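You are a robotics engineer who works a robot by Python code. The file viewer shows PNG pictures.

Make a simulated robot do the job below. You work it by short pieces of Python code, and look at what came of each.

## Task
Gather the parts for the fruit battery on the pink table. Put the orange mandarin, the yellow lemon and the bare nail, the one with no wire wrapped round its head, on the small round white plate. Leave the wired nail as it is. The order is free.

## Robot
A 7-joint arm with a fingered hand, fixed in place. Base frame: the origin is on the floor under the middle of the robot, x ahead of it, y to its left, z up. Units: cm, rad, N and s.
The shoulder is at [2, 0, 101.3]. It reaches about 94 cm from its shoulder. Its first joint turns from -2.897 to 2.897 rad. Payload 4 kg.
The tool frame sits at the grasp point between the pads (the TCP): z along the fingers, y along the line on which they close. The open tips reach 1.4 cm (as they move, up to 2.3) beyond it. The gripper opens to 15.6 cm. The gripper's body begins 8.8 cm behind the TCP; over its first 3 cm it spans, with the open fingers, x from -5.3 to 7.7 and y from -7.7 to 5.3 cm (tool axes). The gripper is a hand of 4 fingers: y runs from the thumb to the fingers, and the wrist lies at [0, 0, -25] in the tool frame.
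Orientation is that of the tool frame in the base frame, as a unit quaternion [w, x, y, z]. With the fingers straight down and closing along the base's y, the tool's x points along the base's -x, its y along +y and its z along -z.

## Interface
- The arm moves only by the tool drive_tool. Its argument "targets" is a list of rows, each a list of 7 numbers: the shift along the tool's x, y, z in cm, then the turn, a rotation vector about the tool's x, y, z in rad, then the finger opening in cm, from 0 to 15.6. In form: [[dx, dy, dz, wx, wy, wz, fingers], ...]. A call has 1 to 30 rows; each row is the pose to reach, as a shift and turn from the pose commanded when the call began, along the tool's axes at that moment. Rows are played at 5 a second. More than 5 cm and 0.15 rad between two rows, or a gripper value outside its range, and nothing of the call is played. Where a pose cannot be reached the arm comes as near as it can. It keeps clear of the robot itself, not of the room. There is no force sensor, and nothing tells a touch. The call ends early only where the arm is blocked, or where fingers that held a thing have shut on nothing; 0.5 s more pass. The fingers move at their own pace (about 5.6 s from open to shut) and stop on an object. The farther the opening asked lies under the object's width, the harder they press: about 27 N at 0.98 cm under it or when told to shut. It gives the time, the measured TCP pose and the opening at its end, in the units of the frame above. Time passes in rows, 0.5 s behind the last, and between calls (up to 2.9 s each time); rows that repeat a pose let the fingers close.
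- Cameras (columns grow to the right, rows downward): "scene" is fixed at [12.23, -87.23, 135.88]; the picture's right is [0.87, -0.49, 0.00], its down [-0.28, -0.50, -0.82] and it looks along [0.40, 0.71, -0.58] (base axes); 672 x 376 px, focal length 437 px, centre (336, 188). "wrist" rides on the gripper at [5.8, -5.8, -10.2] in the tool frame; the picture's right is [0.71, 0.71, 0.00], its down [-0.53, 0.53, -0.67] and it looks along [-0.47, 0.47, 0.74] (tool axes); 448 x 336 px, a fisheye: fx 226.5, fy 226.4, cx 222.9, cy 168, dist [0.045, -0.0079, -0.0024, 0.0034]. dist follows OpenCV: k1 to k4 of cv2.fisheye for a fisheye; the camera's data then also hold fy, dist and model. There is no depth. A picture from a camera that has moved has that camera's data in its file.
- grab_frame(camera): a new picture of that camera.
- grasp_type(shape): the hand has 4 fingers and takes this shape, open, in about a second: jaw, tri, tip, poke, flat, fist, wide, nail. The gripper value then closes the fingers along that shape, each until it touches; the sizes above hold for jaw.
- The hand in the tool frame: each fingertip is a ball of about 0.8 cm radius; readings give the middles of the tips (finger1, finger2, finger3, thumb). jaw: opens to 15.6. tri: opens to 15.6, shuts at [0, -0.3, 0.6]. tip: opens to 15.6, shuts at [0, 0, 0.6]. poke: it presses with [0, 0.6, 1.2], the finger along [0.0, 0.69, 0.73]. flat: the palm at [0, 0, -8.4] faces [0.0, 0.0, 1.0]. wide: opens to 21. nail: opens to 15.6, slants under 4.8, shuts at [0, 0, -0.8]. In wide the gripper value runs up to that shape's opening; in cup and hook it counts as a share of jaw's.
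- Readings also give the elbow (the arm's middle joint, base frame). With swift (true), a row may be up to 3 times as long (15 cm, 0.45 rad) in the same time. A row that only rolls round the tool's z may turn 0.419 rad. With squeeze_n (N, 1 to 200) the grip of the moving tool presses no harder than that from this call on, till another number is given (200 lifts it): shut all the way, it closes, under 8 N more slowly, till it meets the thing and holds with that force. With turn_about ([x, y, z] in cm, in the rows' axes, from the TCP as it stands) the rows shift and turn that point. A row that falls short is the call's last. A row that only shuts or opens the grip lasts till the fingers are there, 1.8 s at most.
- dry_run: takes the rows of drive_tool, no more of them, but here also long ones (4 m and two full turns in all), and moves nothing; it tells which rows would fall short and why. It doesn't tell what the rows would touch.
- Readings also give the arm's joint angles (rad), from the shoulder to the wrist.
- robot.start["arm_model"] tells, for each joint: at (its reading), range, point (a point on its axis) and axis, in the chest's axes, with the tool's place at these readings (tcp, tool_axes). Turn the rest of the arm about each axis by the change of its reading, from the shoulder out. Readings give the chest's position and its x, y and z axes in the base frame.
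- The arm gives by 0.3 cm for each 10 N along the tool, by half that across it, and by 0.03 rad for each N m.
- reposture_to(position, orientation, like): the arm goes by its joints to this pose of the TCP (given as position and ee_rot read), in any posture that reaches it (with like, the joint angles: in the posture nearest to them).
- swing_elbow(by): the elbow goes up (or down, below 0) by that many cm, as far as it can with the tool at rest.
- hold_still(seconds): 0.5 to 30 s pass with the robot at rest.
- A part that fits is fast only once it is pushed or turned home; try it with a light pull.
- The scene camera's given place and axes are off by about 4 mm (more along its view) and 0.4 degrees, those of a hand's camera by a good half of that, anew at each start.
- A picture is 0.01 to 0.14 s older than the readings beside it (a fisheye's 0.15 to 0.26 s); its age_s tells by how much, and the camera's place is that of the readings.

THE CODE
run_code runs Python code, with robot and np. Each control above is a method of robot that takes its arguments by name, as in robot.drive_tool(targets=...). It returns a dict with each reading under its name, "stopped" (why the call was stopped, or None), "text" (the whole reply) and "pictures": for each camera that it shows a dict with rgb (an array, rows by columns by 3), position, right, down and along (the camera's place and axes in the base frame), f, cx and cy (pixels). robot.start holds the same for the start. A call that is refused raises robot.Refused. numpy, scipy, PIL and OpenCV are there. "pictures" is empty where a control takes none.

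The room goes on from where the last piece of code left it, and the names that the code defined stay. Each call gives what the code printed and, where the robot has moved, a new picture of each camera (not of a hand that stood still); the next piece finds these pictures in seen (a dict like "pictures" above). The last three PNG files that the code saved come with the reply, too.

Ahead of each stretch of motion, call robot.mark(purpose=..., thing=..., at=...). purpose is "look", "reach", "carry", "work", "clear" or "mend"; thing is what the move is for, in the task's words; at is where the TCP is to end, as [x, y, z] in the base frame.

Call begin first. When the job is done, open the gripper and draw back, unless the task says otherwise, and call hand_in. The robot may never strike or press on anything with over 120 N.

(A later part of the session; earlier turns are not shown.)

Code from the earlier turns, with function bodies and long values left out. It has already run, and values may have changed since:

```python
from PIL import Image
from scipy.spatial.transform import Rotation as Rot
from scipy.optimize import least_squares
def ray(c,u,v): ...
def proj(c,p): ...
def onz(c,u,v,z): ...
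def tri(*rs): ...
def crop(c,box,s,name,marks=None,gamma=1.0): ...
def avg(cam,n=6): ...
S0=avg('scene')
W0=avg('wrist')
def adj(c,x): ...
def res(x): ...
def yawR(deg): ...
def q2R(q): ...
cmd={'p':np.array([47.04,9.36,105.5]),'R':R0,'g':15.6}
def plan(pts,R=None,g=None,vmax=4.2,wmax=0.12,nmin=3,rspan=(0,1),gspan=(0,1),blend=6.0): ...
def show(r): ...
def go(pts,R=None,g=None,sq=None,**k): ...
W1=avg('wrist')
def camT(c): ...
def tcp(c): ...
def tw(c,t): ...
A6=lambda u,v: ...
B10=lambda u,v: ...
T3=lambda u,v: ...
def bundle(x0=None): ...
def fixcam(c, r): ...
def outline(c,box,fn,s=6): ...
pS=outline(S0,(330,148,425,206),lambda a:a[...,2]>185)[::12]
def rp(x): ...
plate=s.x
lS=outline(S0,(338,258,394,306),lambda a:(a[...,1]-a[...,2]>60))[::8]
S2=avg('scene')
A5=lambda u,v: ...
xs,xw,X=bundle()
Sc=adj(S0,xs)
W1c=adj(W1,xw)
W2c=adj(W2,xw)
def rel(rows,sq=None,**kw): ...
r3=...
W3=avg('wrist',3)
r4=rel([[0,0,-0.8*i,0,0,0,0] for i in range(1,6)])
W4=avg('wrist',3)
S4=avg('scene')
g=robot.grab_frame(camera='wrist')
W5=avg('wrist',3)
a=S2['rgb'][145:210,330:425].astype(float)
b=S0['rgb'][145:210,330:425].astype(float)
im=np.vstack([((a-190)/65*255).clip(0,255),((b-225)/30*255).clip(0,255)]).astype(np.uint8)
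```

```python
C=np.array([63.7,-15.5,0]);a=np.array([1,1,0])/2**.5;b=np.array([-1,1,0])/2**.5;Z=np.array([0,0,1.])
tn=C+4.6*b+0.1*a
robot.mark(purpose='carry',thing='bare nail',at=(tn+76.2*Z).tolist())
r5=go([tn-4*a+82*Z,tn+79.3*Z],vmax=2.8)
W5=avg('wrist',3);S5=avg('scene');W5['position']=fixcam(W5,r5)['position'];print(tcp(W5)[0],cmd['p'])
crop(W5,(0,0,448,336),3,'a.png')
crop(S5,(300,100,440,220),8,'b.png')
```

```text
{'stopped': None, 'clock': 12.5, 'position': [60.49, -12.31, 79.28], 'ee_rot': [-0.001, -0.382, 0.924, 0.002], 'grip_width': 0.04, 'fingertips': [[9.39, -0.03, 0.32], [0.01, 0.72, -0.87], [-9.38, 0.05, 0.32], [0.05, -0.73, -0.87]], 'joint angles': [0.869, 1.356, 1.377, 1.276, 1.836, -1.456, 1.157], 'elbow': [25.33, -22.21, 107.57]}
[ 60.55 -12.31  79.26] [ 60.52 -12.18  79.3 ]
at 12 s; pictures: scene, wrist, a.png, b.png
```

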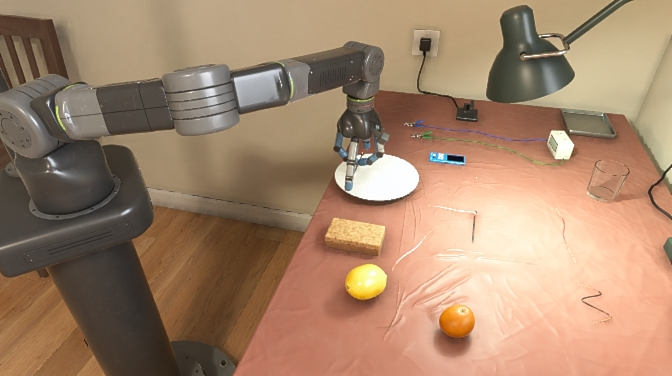

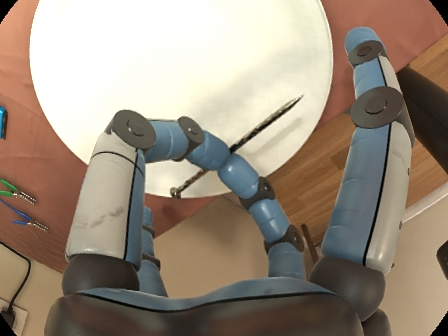

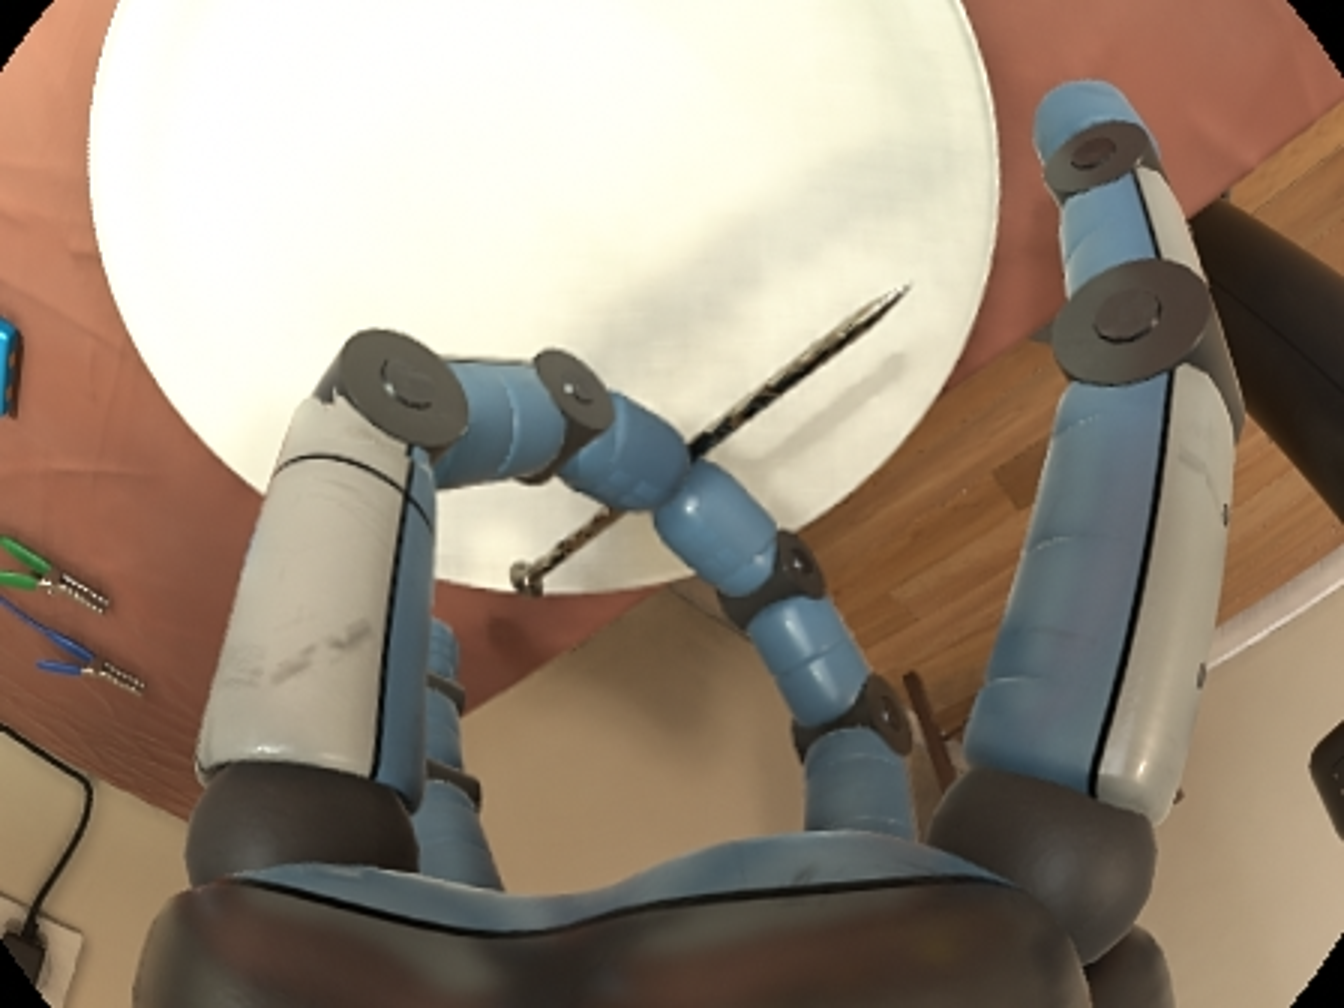

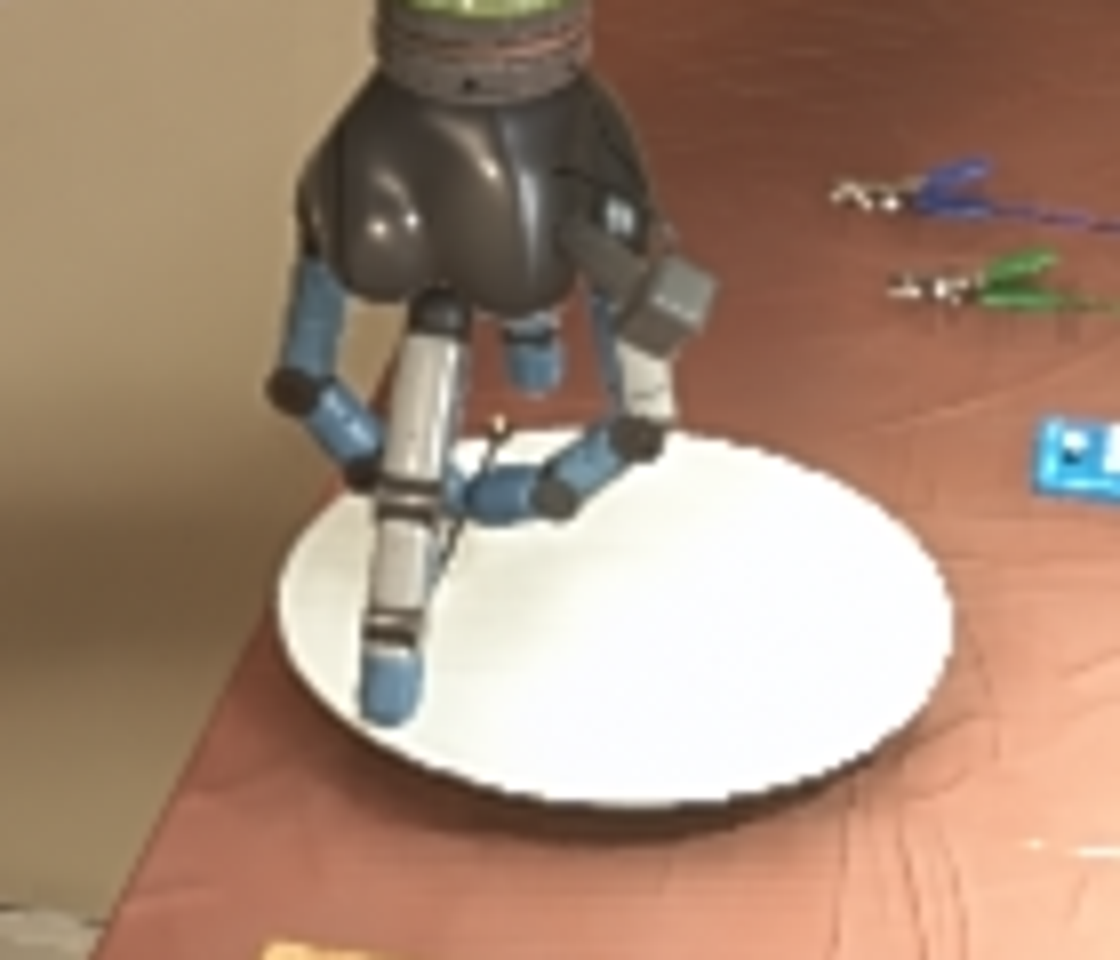

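```python
W5c=adj(W5,xw);W0c=adj(W0,xw);W3['position']=fixcam(W3,r3)['position'];W3c=adj(W3,xw);W4['position']=fixcam(W4,r4)['position'];W4c=adj(W4,xw)
def edgefit(c,cc,pl,thr=None):
    out=[];B=c['rgb'][...,2].astype(np.float32)
    from scipy.ndimage import map_coordinates
    for t in np.radians(np.arange(0,360,4)):
        rr=np.linspace(pl[3]-0.8,pl[3]+0.8,81)
        uv=np.array([proj(cc,[pl[0]+r*np.cos(t),pl[1]+r*np.sin(t),pl[2]]) for r in rr])
        if uv.min()<3: continue
        v=[map_coordinates(c['rgb'][...,k].astype(float),[uv[:,1]-.5,uv[:,0]-.5],order=1) for k in range(3)]
        if v[2][:8].mean()>185 and v[1][:8].mean()>215 and v[2][-8:].mean()<140 and v[0][-8:].mean()>1.3*v[2][-8:].mean():
            h=(v[2][:8].mean()+v[2][-8:].mean())/2;i=np.argmax(v[2]<h);out.append(uv[i])
    return out
E=[(cc,edgefit(c,cc,plate)) for c,cc in ((W5,W5c),(W4,W4c),(W1,W1c),(W0,W0c))]+[(Sc,pS[::3])]
print([len(e[1]) for e in E])
def rp(x,E=E): return np.concatenate([[np.linalg.norm(onz(c,*p,x[2])[:2]-x[:2])-x[3] for p in ps] for c,ps in E])
s=least_squares(rp,plate,loss='soft_l1',f_scale=0.1);plate=s.x;print(plate,np.std(s.fun))
s=least_squares(lambda x:rp(np.r_[x,plate[3]],E[:1]),plate[:3],loss='soft_l1',f_scale=0.1);print('W5 only',s.x)
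p,R=tcp(W5);print('plate in tool',R.T@(s.x-p))
# light from the shadows
def L(p,q): d=np.array(p)-np.array(q);return (np.array(p),d/np.linalg.norm(d))
rs=[L(X['npt'],onz(W2c,*A5(1105,178),75.1)),L(tw(W5,[-9.38,0,.32]),onz(W5c,*T3(515,638),75.1)),ray(Sc,1590/3,235/3)]
light,e=tri(*rs);print('light',light,e)
npt=tw(W5,[5.5,0,-0.2]);print(npt,proj(W5c,npt)*3)
print('shadow on plate',tri(L(npt,light),ray(W5c,*T3(908,353))))
crop(W5,(20,0,345,205),4,'a.png',gamma=6)
```

```text
[39, 19, 42, 14, 33]
[ 63.83 -15.38  76.7   10.06] 0.18789689363094234
W5 only [ 63.93 -15.32  76.76]
plate in tool [-0.26 -4.52  2.5 ]
light [ 75.1  -41.84 107.82] [np.float64(0.2877039062473354), np.float64(0.3162674216760122), np.float64(0.2066567412159791)]
[ 56.66 -16.19  79.46] [909.98 278.83]
shadow on plate (array([ 54.92, -13.27,  76.4 ]), [np.float64(0.2905377939812993), np.float64(0.29053779398127666)])
at 12 s; pictures: a.png
```

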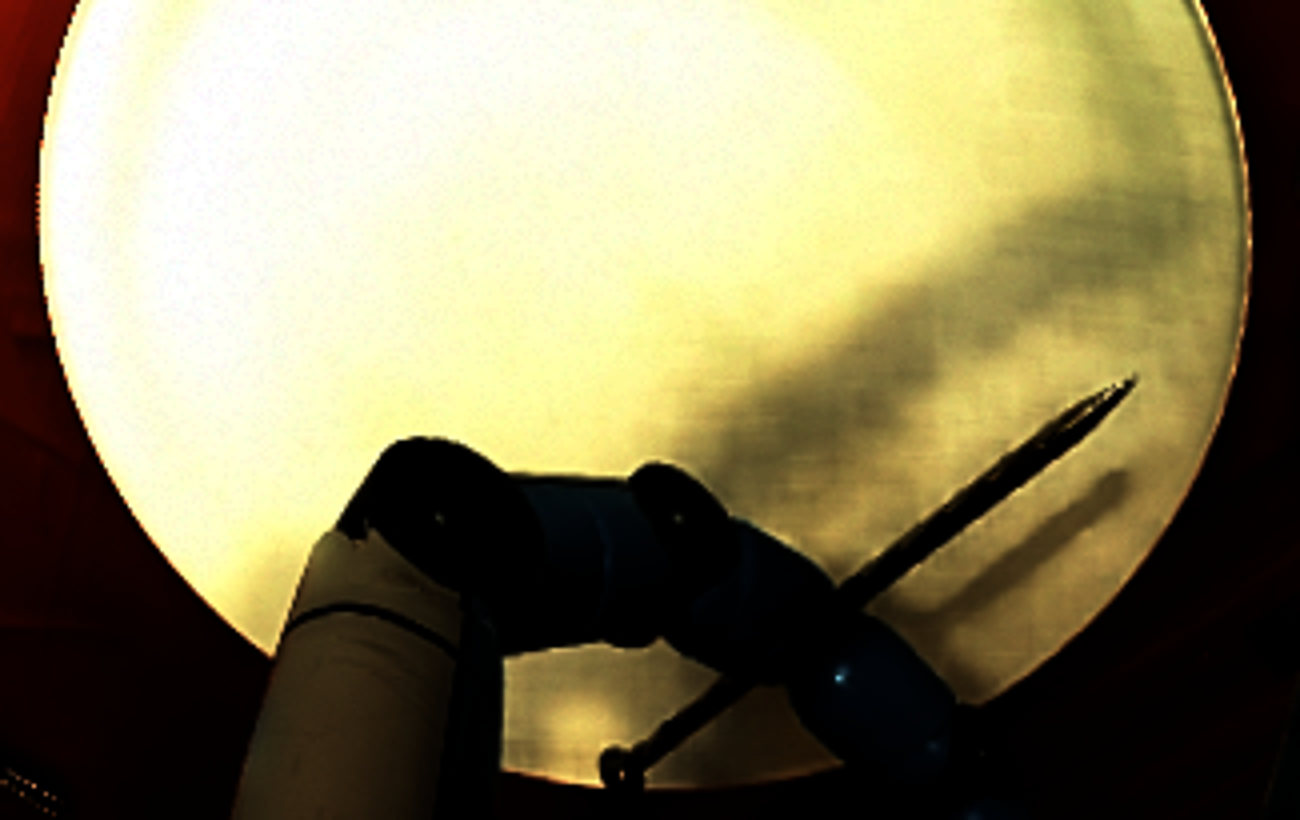

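```python
robot.mark(purpose='carry',thing='bare nail',at=(cmd['p']+cmd['R'].apply([-0.26,1.7,2.9])).tolist())
r6=rel([list(t)+[0,0,0,0] for t in [(-0.1,0.6,0.15),(-0.22,1.35,0.5),(-0.26,1.68,1.1),(-0.26,1.7,1.9),(-0.26,1.7,2.55),(-0.26,1.7,2.9)]])
W6=avg('wrist',3);S6=avg('scene');W6['position']=fixcam(W6,r6)['position'];print(tcp(W6)[0],cmd['p'])
crop(W6,(0,0,448,336),3,'a.png',gamma=1.6)
crop(S6,(300,100,440,220),8,'b.png')
```

```text
{'stopped': None, 'clock': 14.2, 'position': [59.46, -10.96, 76.34], 'ee_rot': [0.0, -0.382, 0.924, 0.001], 'grip_width': 0.04, 'fingertips': [[9.39, -0.03, 0.32], [0.01, 0.72, -0.87], [-9.38, 0.05, 0.32], [0.05, -0.73, -0.87]], 'joint angles': [0.881, 1.377, 1.346, 1.349, 1.815, -1.4, 1.211], 'elbow': [25.33, -22.57, 106.8]}
[ 59.54 -10.97  76.38] [ 59.5  -10.79  76.4 ]
at 14 s; pictures: scene, wrist, a.png, b.png
```

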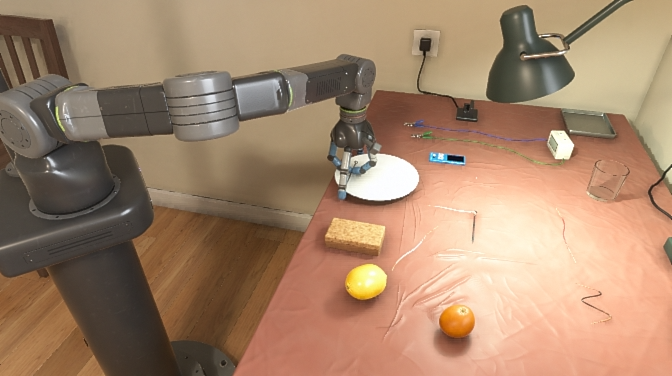

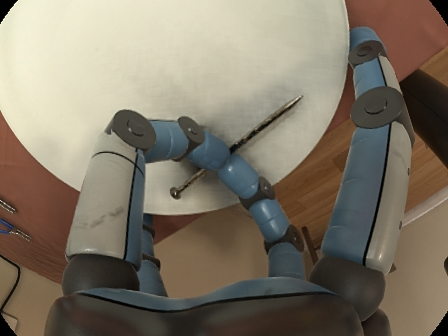

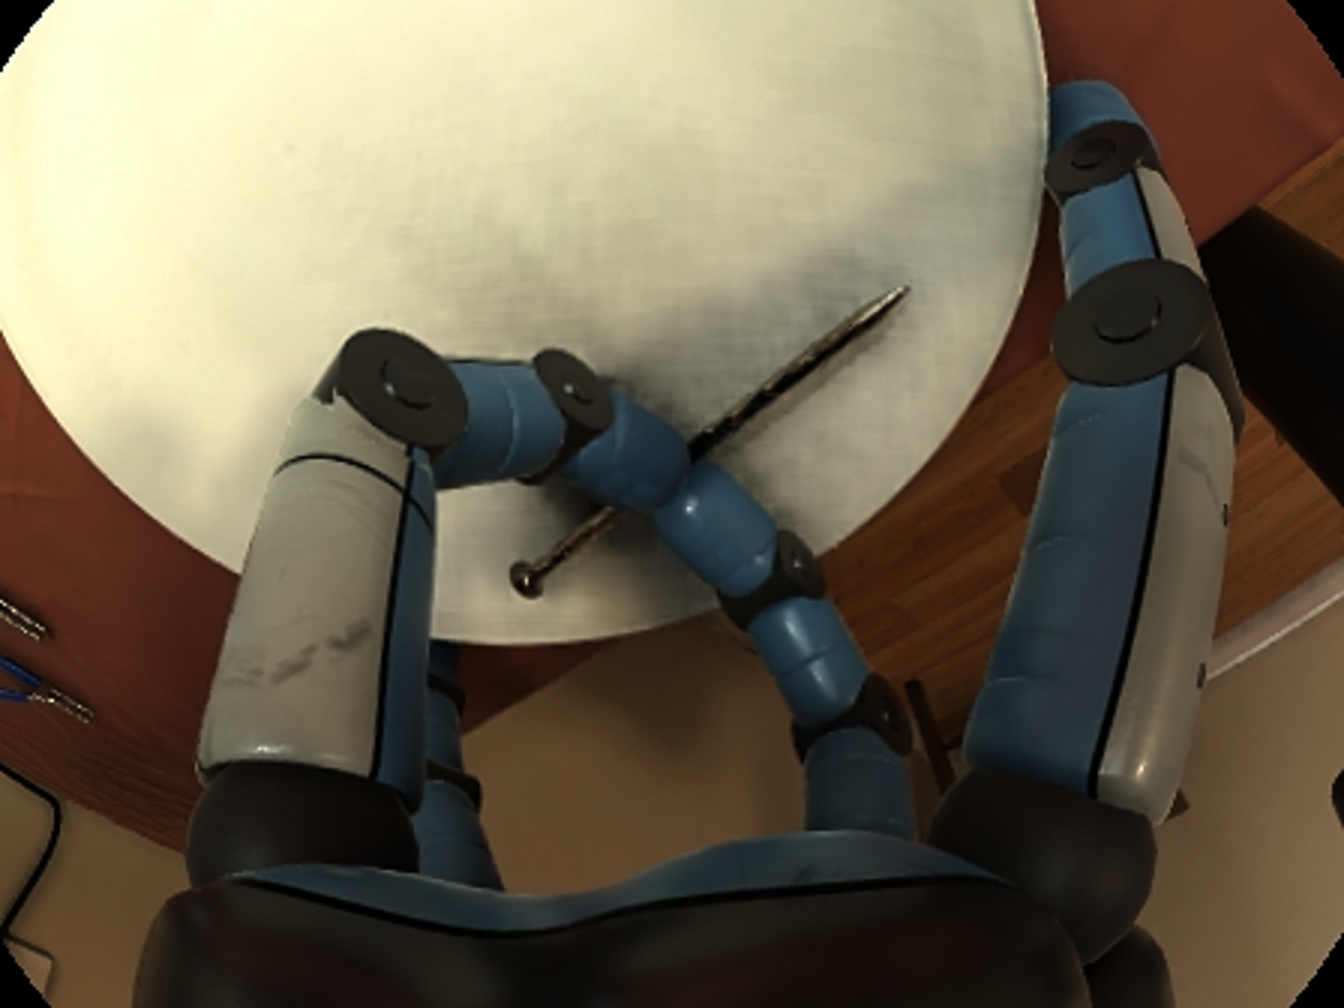

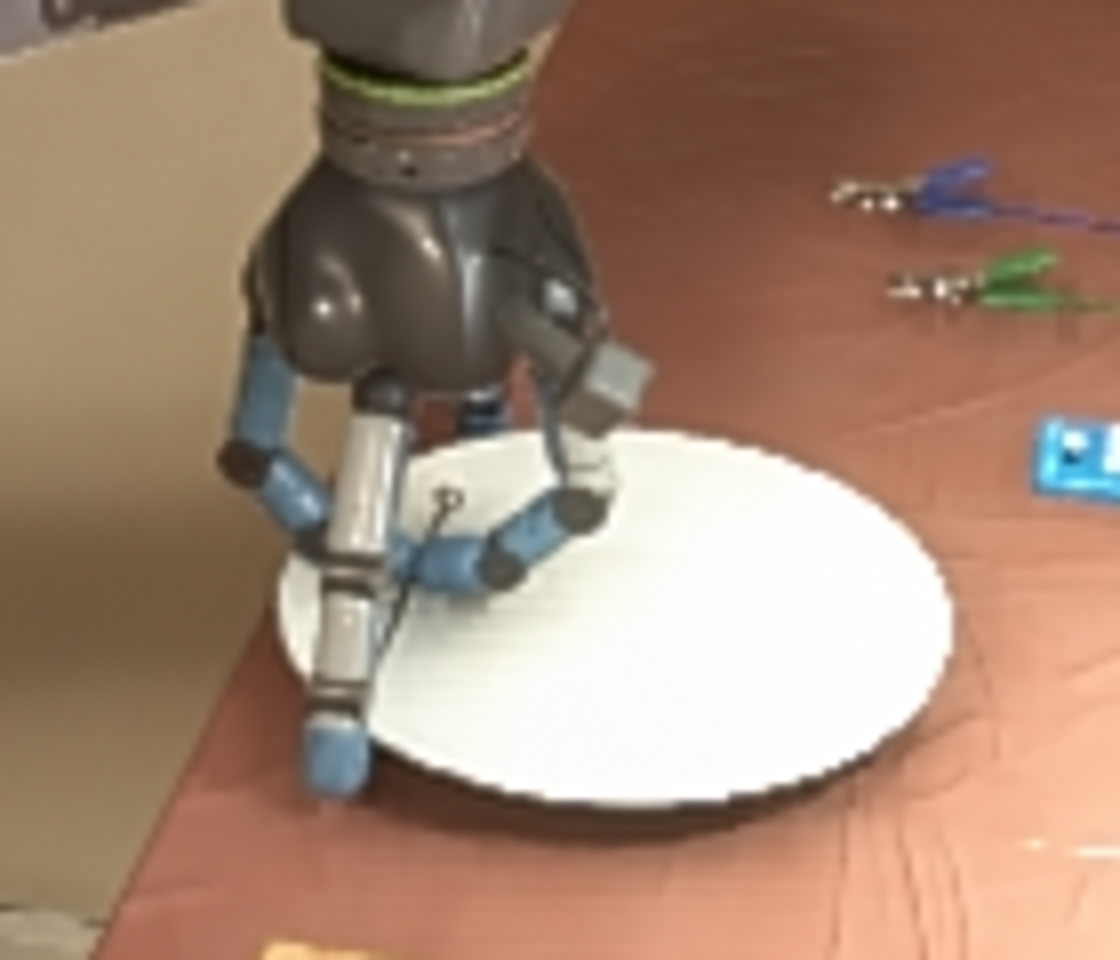

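```python
robot.mark(purpose='clear',thing='bare nail',at=[57.5,-14.5,86.5])
r=rel([[0,0,0,0,0,0,1.6]])
p=cmd['p'].copy()
r7=go([[p[0],p[1],83],[57.5,-14.5,86.5]],g=4.5,vmax=2.8,gspan=(0.3,1),blend=3)
W7=avg('wrist',3);S7=avg('scene');W7['position']=fixcam(W7,r7)['position'];print(tcp(W7)[0],cmd['p'])
crop(W7,(0,0,448,336),3,'a.png',gamma=1.6)
crop(S7,(300,100,440,220),8,'b.png')
```

```text
{'stopped': None, 'clock': 15.8, 'position': [59.54, -10.85, 76.42], 'ee_rot': [-0.001, -0.382, 0.924, 0.002], 'grip_width': 1.83, 'fingertips': [[11.38, -0.02, -1.07], [0.0, 1.84, -0.85], [-11.38, -0.02, -0.99], [-0.03, -1.61, -0.77]], 'joint angles': [0.881, 1.377, 1.346, 1.344, 1.817, -1.401, 1.208], 'elbow': [25.17, -22.17, 106.73]}
{'stopped': None, 'clock': 17.7, 'position': [57.44, -14.62, 86.57], 'ee_rot': [0.0, -0.382, 0.924, 0.001], 'grip_width': 4.6, 'fingertips': [[11.52, 0.02, -1.06], [-0.02, 2.97, -0.68], [-11.34, -0.02, -0.99], [0.03, -3.04, -0.82]], 'joint angles': [0.991, 1.243, 1.464, 1.365, 1.916, -1.539, 1.138], 'elbow': [22.05, -23.61, 111.54]}
[ 57.38 -14.66  86.58] [ 57.5 -14.5  86.5]
at 18 s; pictures: scene, wrist, a.png, b.png
```

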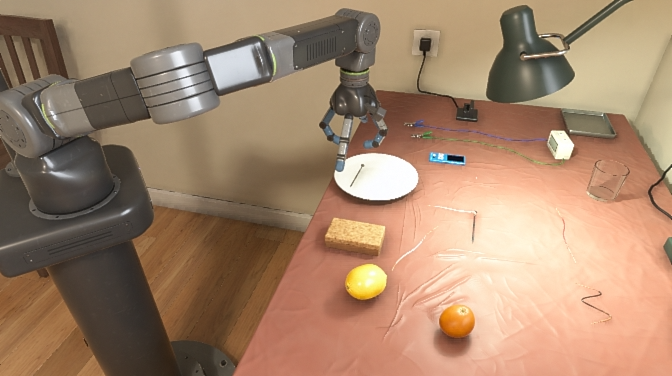

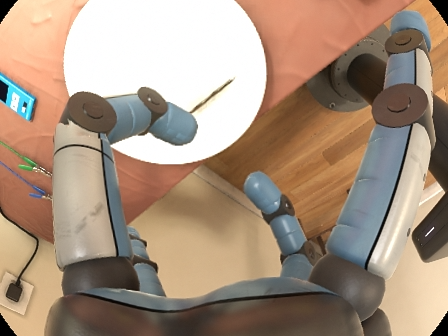

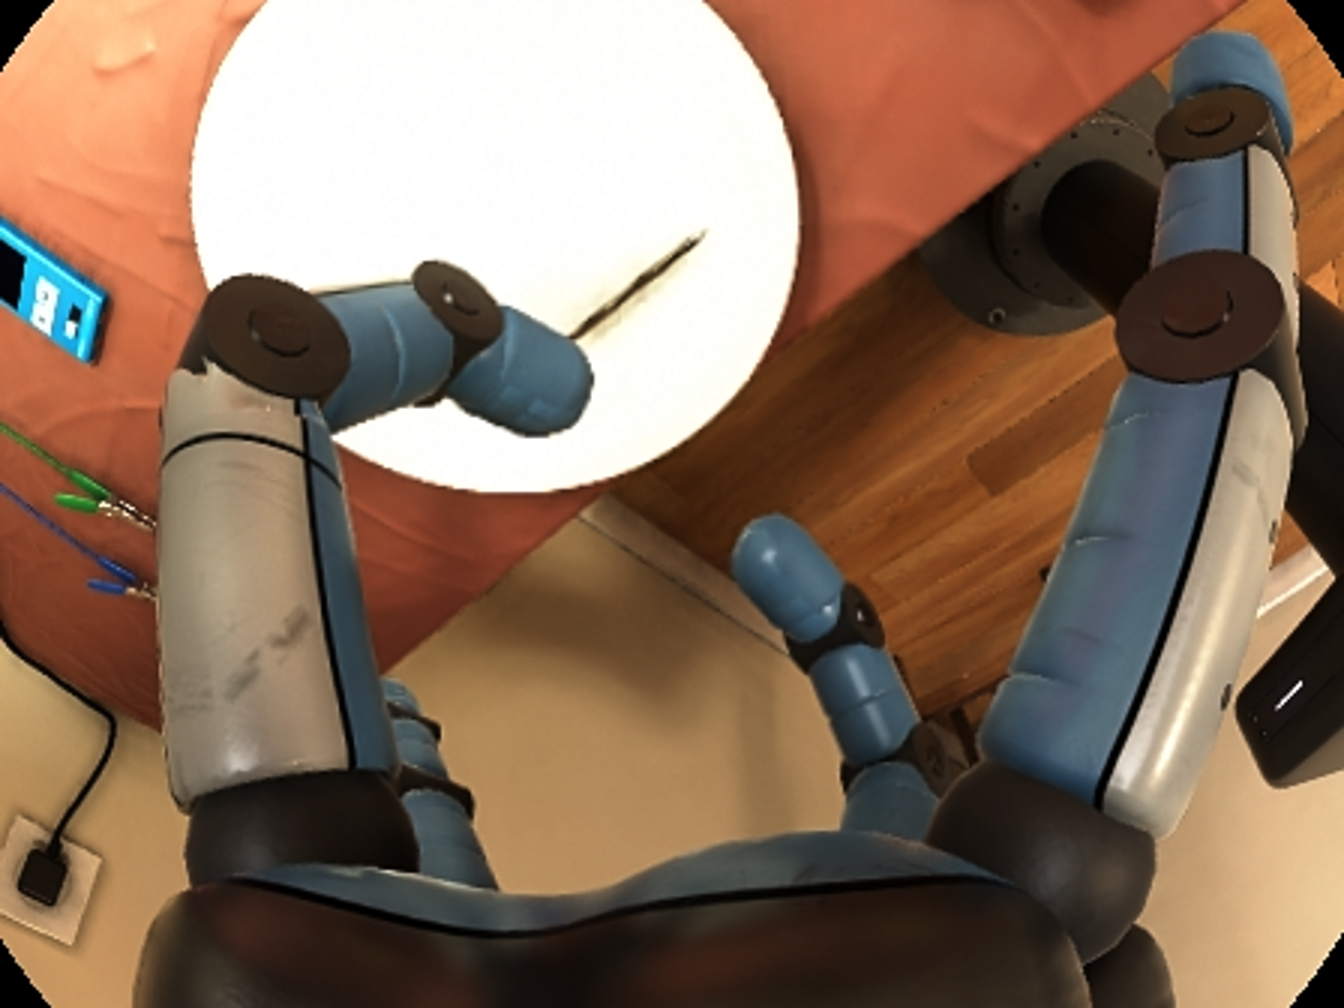

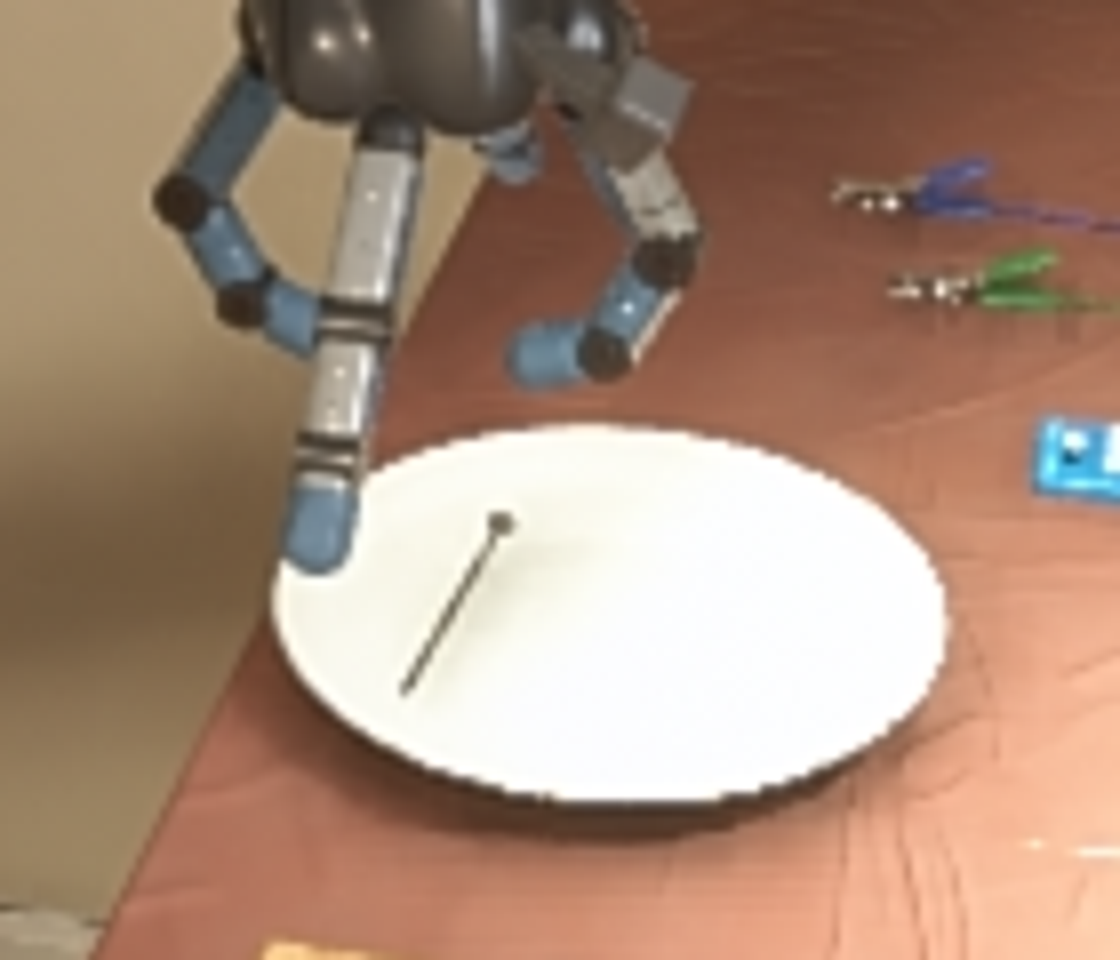

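```python
W7c=adj(W7,xw)
print('nail point',tri(ray(W7c,*T3(706,231)),ray(Sc,300+403/8,100+696/8)),'head',onz(Sc,300+501/8,100+522/8,76.1))
E=[(W7c,edgefit(W7,W7c,plate)),(Sc,edgefit(S7,Sc,plate))]
s=least_squares(lambda x:rp(x,E),plate,loss='soft_l1',f_scale=0.1);print(s.x);plate=s.x
def ellres(c,ps,cen,Rm,ax):
    out=[]
    for p in ps:
        o,d=ray(c,*p);o2=Rm.T@(o-cen)/ax;d2=Rm.T@d/ax;d2/=np.linalg.norm(d2)
        out.append((np.linalg.norm(np.cross(o2,d2))-1)*np.mean(ax))
    return np.array(out)
def fitlemon(views):
    f=lambda x:np.concatenate([ellres(c,ps,x[:3],Rot.from_euler('z',x[5]).as_matrix(),np.array([x[3],x[4],x[4]])) for c,ps in views]+[[(x[2]-x[4]-75.05)*1]])
    s=least_squares(f,[42.4,-43.6,78,3.8,3,-0.1],loss='soft_l1',f_scale=0.1);print('lemon',s.x,np.degrees(s.x[5]),np.std(s.fun));return s.x
def fitmand(views):
    f=lambda x:np.concatenate([ellres(c,ps,x[:3],np.eye(3),np.array([x[3],x[3],x[4]])) for c,ps in views]+[[(x[2]-x[4]-75.05)*1]])
    s=least_squares(f,[50.6,-57.5,77.4,2.7,2.4],loss='soft_l1',f_scale=0.1);print('mand',s.x,np.std(s.fun));return s.x
mS=np.array([(335+u/8,255+v/8) for u,v in [(835,530),(845,485),(890,432),(955,402),(1005,397),(1060,417),(1100,462),(1120,525),(1110,580),(1065,638),(990,662),(915,648),(860,605)]])
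lem=fitlemon([(Sc,lS)]);man=fitmand([(Sc,mS)])
rows,end=plan([[man[0],man[1],85.5]],g=9)
print(len(rows),robot.dry_run(targets=rows.tolist())['text'])
```

```text
nail point (array([ 56.25, -15.47,  75.99]), [np.float64(0.05055883024332326), np.float64(0.05055883024332868)]) head [63.74 -9.12 76.1 ]
[ 63.54 -15.37  76.88  10.1 ]
lemon [ 42.47 -43.58  78.04   3.71   2.99  -0.16] -9.036996940650525 0.04480798291403162
mand [ 50.75 -57.5   77.59   2.67   2.54] 0.11188228969175273
13 would fall short: row 10, 11, 12, 13 (row 10: the arm is stretched; short by 3.5 cm and 0.0 rad; no clear posture reaches the last pose from here; it does with the tool turned by [-0.367, -0.367, 0.0] rad about the base axes)
fingertips at the last pose, as now bent (base frame): [[42.6, -65.7, 86.6], [48.7, -55.5, 86.2], [58.8, -49.6, 86.5], [53.0, -59.8, 86.3]]
at 18 s; pictures: scene, wrist
```

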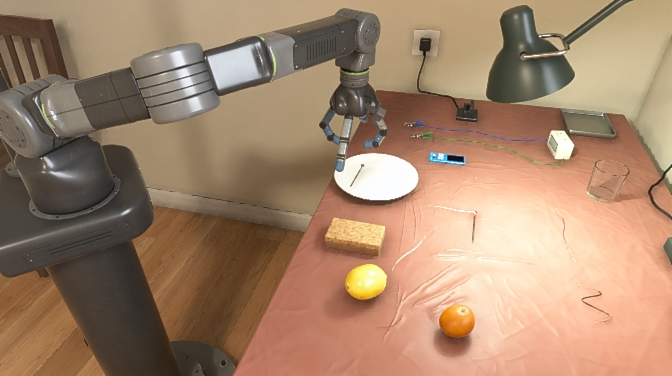

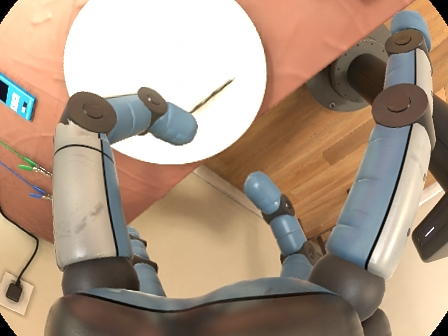

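```python
def leanR(az,tilt,yaw):
    ax=np.array([np.sin(np.radians(az)),-np.cos(np.radians(az)),0])
    return Rot.from_rotvec(ax*np.radians(tilt))*yawR(yaw)
def row(p,R,g=9): return list(cmd['R'].inv().apply(np.array(p)-cmd['p']))+list((cmd['R'].inv()*R).as_rotvec())+[g]
for t in (18,20,22,24,27):
    Rm=leanR(-50,t,-5);zt=Rm.apply([0,0,1]);gp=man[:3]-0.45*zt
    Rp=leanR(-13,t,32)
    print(t,zt,robot.dry_run(targets=[row(gp-8*zt,Rm),row(gp,Rm),row(gp+[0,2,8],Rm),row([67.2,-15.2,86],Rp),row([67.2,-15.2,78.5],Rp)])['text'].split('\n')[0])
```

```text
18 [ 0.2  -0.24 -0.95] every row is in reach
20 [ 0.22 -0.26 -0.94] every row is in reach
22 [ 0.24 -0.29 -0.93] every row is in reach
24 [ 0.26 -0.31 -0.91] every row is in reach
27 [ 0.29 -0.35 -0.89] every row is in reach
at 18 s; pictures: scene, wrist
```

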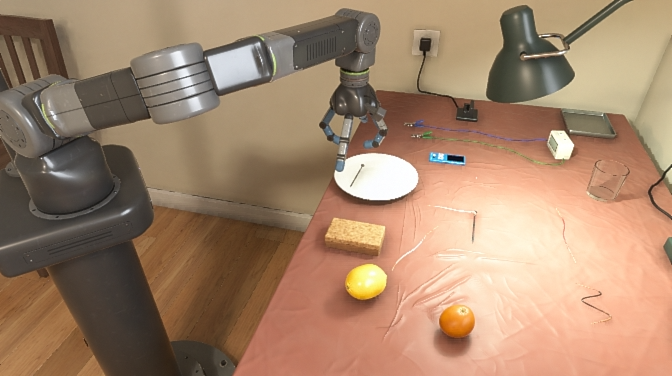

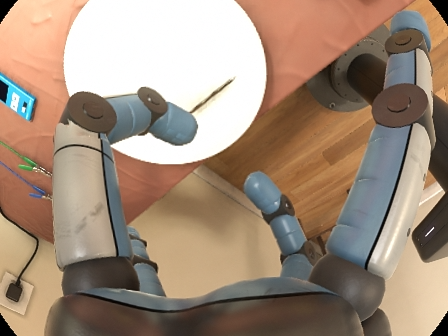

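```python
for t in (8,10,12,14,16):
    Rm=leanR(-50,t,-5);zt=Rm.apply([0,0,1]);gp=man[:3]-0.45*zt
    Rp=leanR(-13,t,32)
    print(t,zt,robot.dry_run(targets=[row(gp-8*zt,Rm),row(gp,Rm),row(gp+[0,2,8],Rm),row([67.2,-15.2,86],Rp),row([67.2,-15.2,78.5],Rp)])['text'].split('\n')[0])
Rm=leanR(-50,18,-5);zt=Rm.apply([0,0,1]);gp=man[:3]-0.4*zt
rows,end=plan([[49.5,-50,89],gp-7*zt],Rm,g=8.5,vmax=3.8,rspan=(0,.9),gspan=(0,.5))
print(len(rows),end,robot.dry_run(targets=rows.tolist())['text'])
```

```text
8 [ 0.09 -0.11 -0.99] would fall short: row 1, 2, 3 (row 1: the arm is stretched; short by 3.7 cm and 0.07 rad; another posture of the arm reaches the last pose)
10 [ 0.11 -0.13 -0.98] would fall short: row 1, 2, 3 (row 1: the arm is stretched; short by 1.6 cm and 0.035 rad; another posture of the arm reaches the last pose)
12 [ 0.13 -0.16 -0.98] would fall short: row 2 (row 2: the arm is stretched; short by 3.0 cm and 0.0 rad; another posture of the arm reaches the last pose)
14 [ 0.16 -0.19 -0.97] every row is in reach
16 [ 0.18 -0.21 -0.96] every row is in reach
14 {'p': array([ 49.28, -55.75,  84.63]), 'R': Rotation.from_matrix(array([[-0.97,  0.11,  0.2 ],
                            [ 0.06,  0.97, -0.24],
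                            [-0.22, -0.22, -0.95]])), 'g': 8.5} every row is in reach
fingertips at the last pose, as now bent (base frame): [[37.9, -54.9, 83.2], [49.5, -52.8, 84.7], [60.1, -56.3, 88.1], [48.8, -58.7, 86.1]]
at 18 s; pictures: scene, wrist
```

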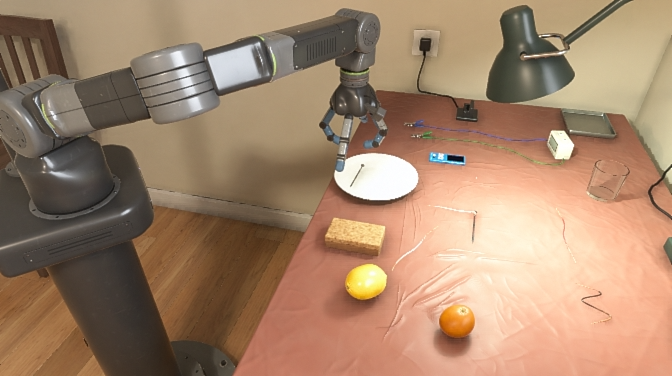

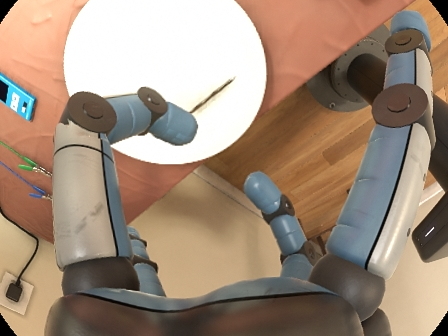

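```python
Rm=leanR(-50,19,-5);zt=Rm.apply([0,0,1]);gp=man[:3]-0.35*zt
robot.mark(purpose='reach',thing='orange mandarin',at=gp.tolist())
r=robot.grasp_type(shape='jaw');show(r);cmd['g']=r['grip_width'] if r['grip_width']<15.6 else 15.6
r8=go([gp-11.5*zt,gp-6.5*zt],Rm,g=8.2,sq=12,vmax=3.8,rspan=(0,.9),gspan=(0,.5),blend=10)
W8=avg('wrist',3);S8=avg('scene');W8['position']=fixcam(W8,r8)['position'];print(tcp(W8)[0],cmd['p'])
W8c=adj(W8,xw)
crop(W8,(0,0,448,336),3,'a.png',[proj(W8c,man[:3]),proj(W8c,lem[:3])])
```

```text
{'stopped': None, 'clock': 18.6, 'position': [57.44, -14.58, 86.55], 'ee_rot': [0.0, -0.382, 0.924, 0.001], 'grip_width': 15.26, 'fingertips': [[8.73, 0.02, 0.66], [-0.06, 8.29, 0.73], [-8.63, 0.02, 0.66], [0.04, -8.31, 0.72]], 'joint angles': [0.991, 1.243, 1.464, 1.365, 1.916, -1.539, 1.138], 'elbow': [21.88, -23.96, 111.65]}
{'stopped': None, 'clock': 22.0, 'position': [49.23, -55.92, 83.98], 'ee_rot': [0.112, 0.041, 0.985, -0.121], 'grip_width': 8.22, 'fingertips': [[4.88, 0.0, 0.62], [-0.06, 5.01, 0.61], [-4.88, -0.01, 0.58], [-0.02, -4.91, 0.59]], 'joint angles': [1.332, 1.351, 1.353, 0.892, 1.745, -1.241, 1.208], 'elbow': [13.21, -29.92, 107.64]}
[ 49.24 -55.96  84.05] [ 49.31 -55.79  84.07]
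at 22 s; pictures: scene, wrist, a.png
```

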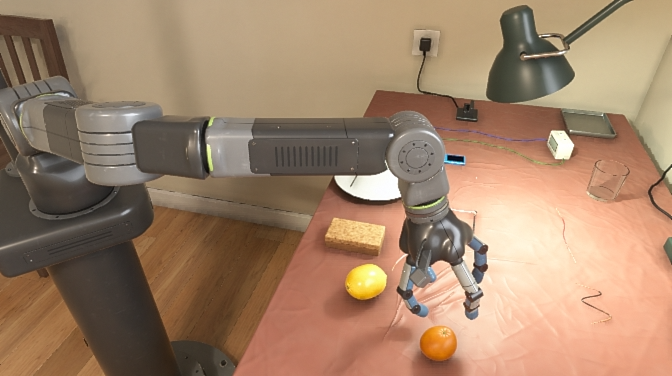

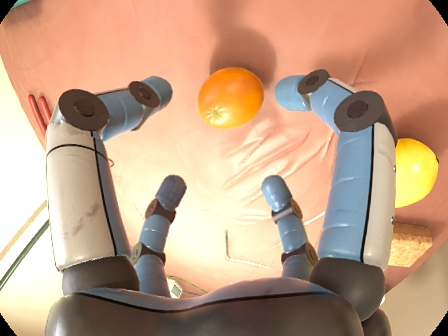

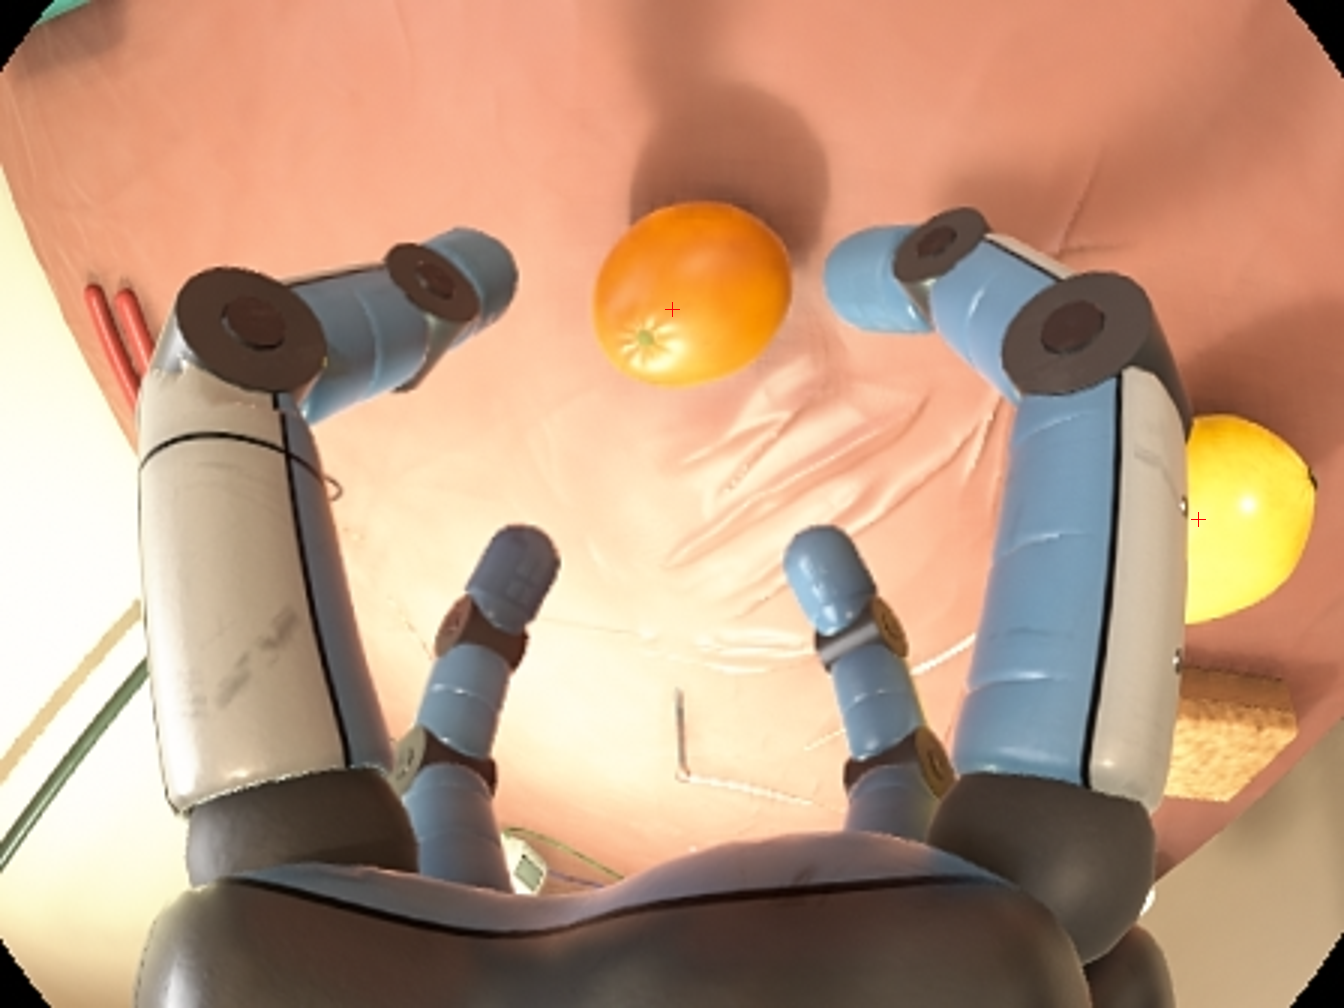

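```python
S8b=avg('scene');W8b=avg('wrist',3)
im=np.hstack([S7['rgb'][200:376,340:520],S8['rgb'][200:376,340:520],S8b['rgb'][200:376,340:520]])
Image.fromarray(im).resize((im.shape[1]*3,im.shape[0]*3),Image.BICUBIC).save('a.png')
crop(S8b,(340,200,520,376),6,'b.png',[proj(Sc,tw(W8,t)) for t in r8['fingertips']]+[proj(Sc,man[:3])])
mW=outline(W8,(190,60,272,135),lambda a:(a[...,2]<0.36*a[...,0])&(a[...,0]>170))[::12]
crop(W8b,(150,20,320,160),6,'c.png',mW[::2])
```

```text
at 22 s; pictures: a.png, b.png, c.png
```

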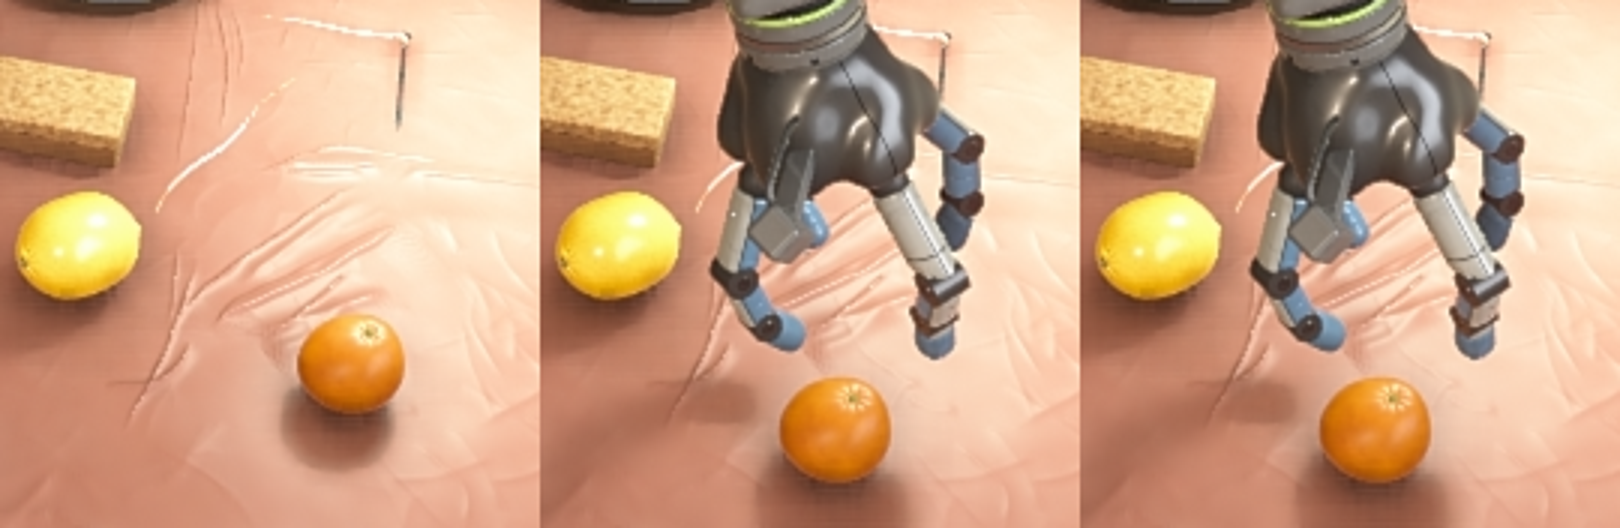

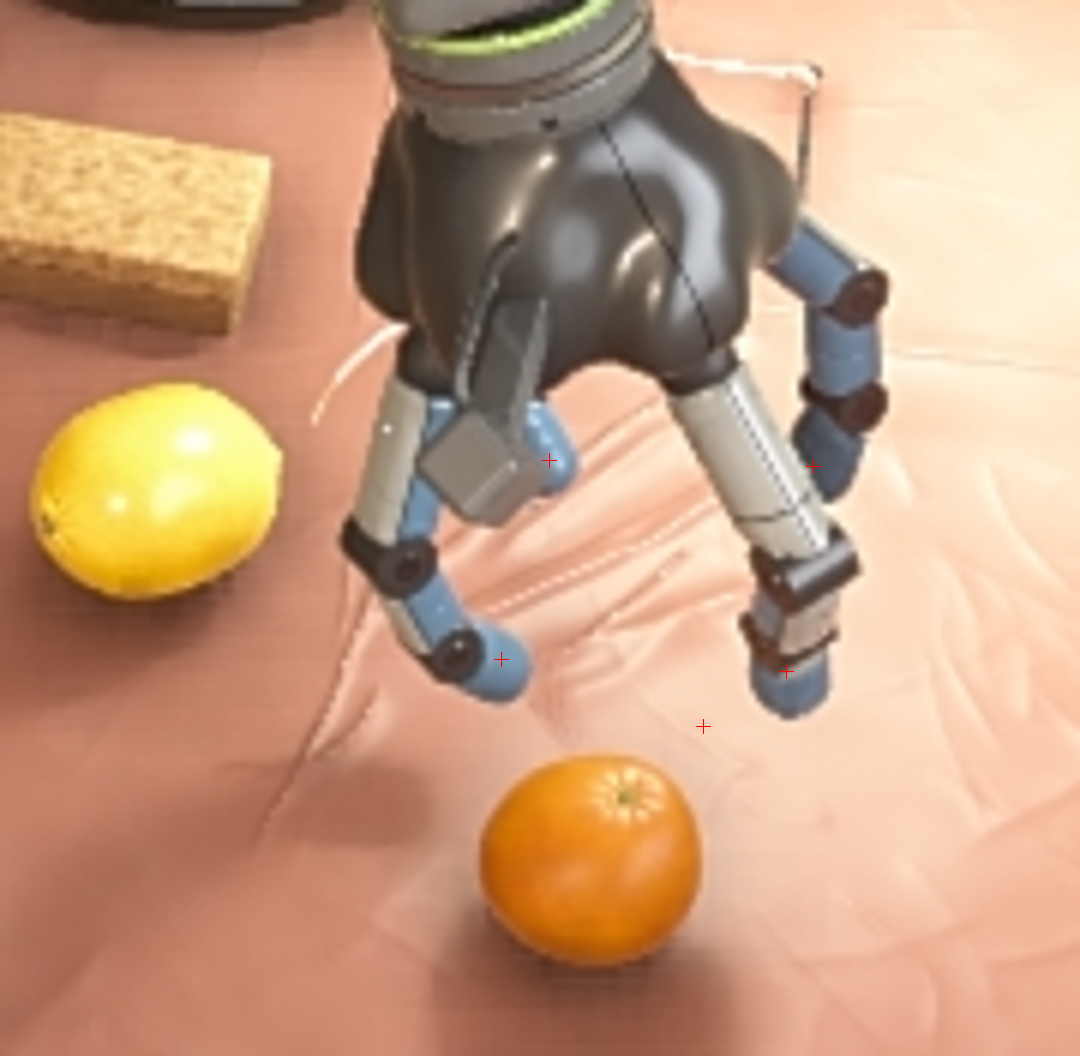

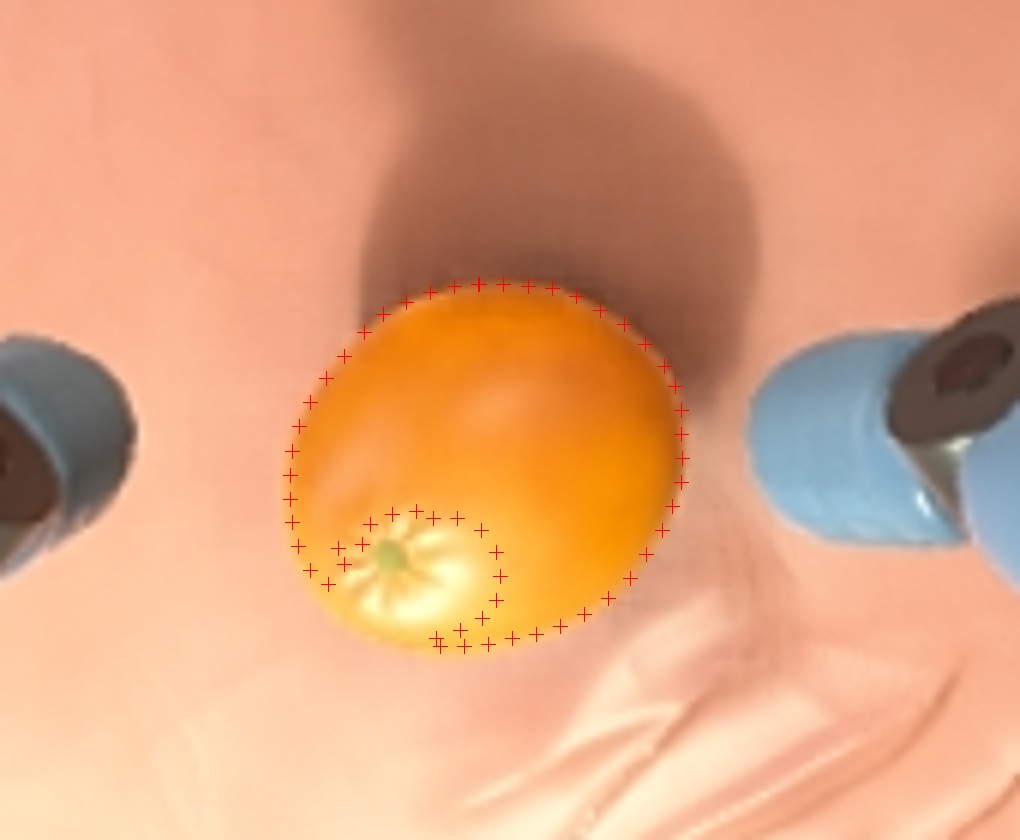

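```python
print(S8b['age_s'],W8b['age_s'])
r9=robot.hold_still(seconds=0.5);show(r9)
W9=avg('wrist',3);S9=avg('scene');W9['position']=fixcam(W9,r9)['position'];W9c=adj(W9,xw)
print(onz(Sc,340+591/6,200+860/6,77.6))
crop(S9,(340,200,520,376),6,'b.png')
crop(W9,(0,0,448,336),3,'c.png',[proj(W9c,onz(Sc,340+591/6,200+860/6,77.6))])
```

```text
0.072 0.237
{'stopped': None, 'clock': 22.6, 'position': [49.22, -55.93, 84.01], 'ee_rot': [0.112, 0.041, 0.985, -0.121], 'grip_width': 8.22, 'fingertips': [[4.88, 0.0, 0.62], [-0.06, 5.01, 0.61], [-4.88, -0.01, 0.58], [-0.02, -4.91, 0.59]], 'joint angles': [1.333, 1.351, 1.353, 0.894, 1.745, -1.239, 1.21], 'elbow': [13.17, -30.22, 107.77]}
[ 45.47 -59.19  77.6 ]
at 23 s; pictures: scene, wrist, b.png, c.png
```

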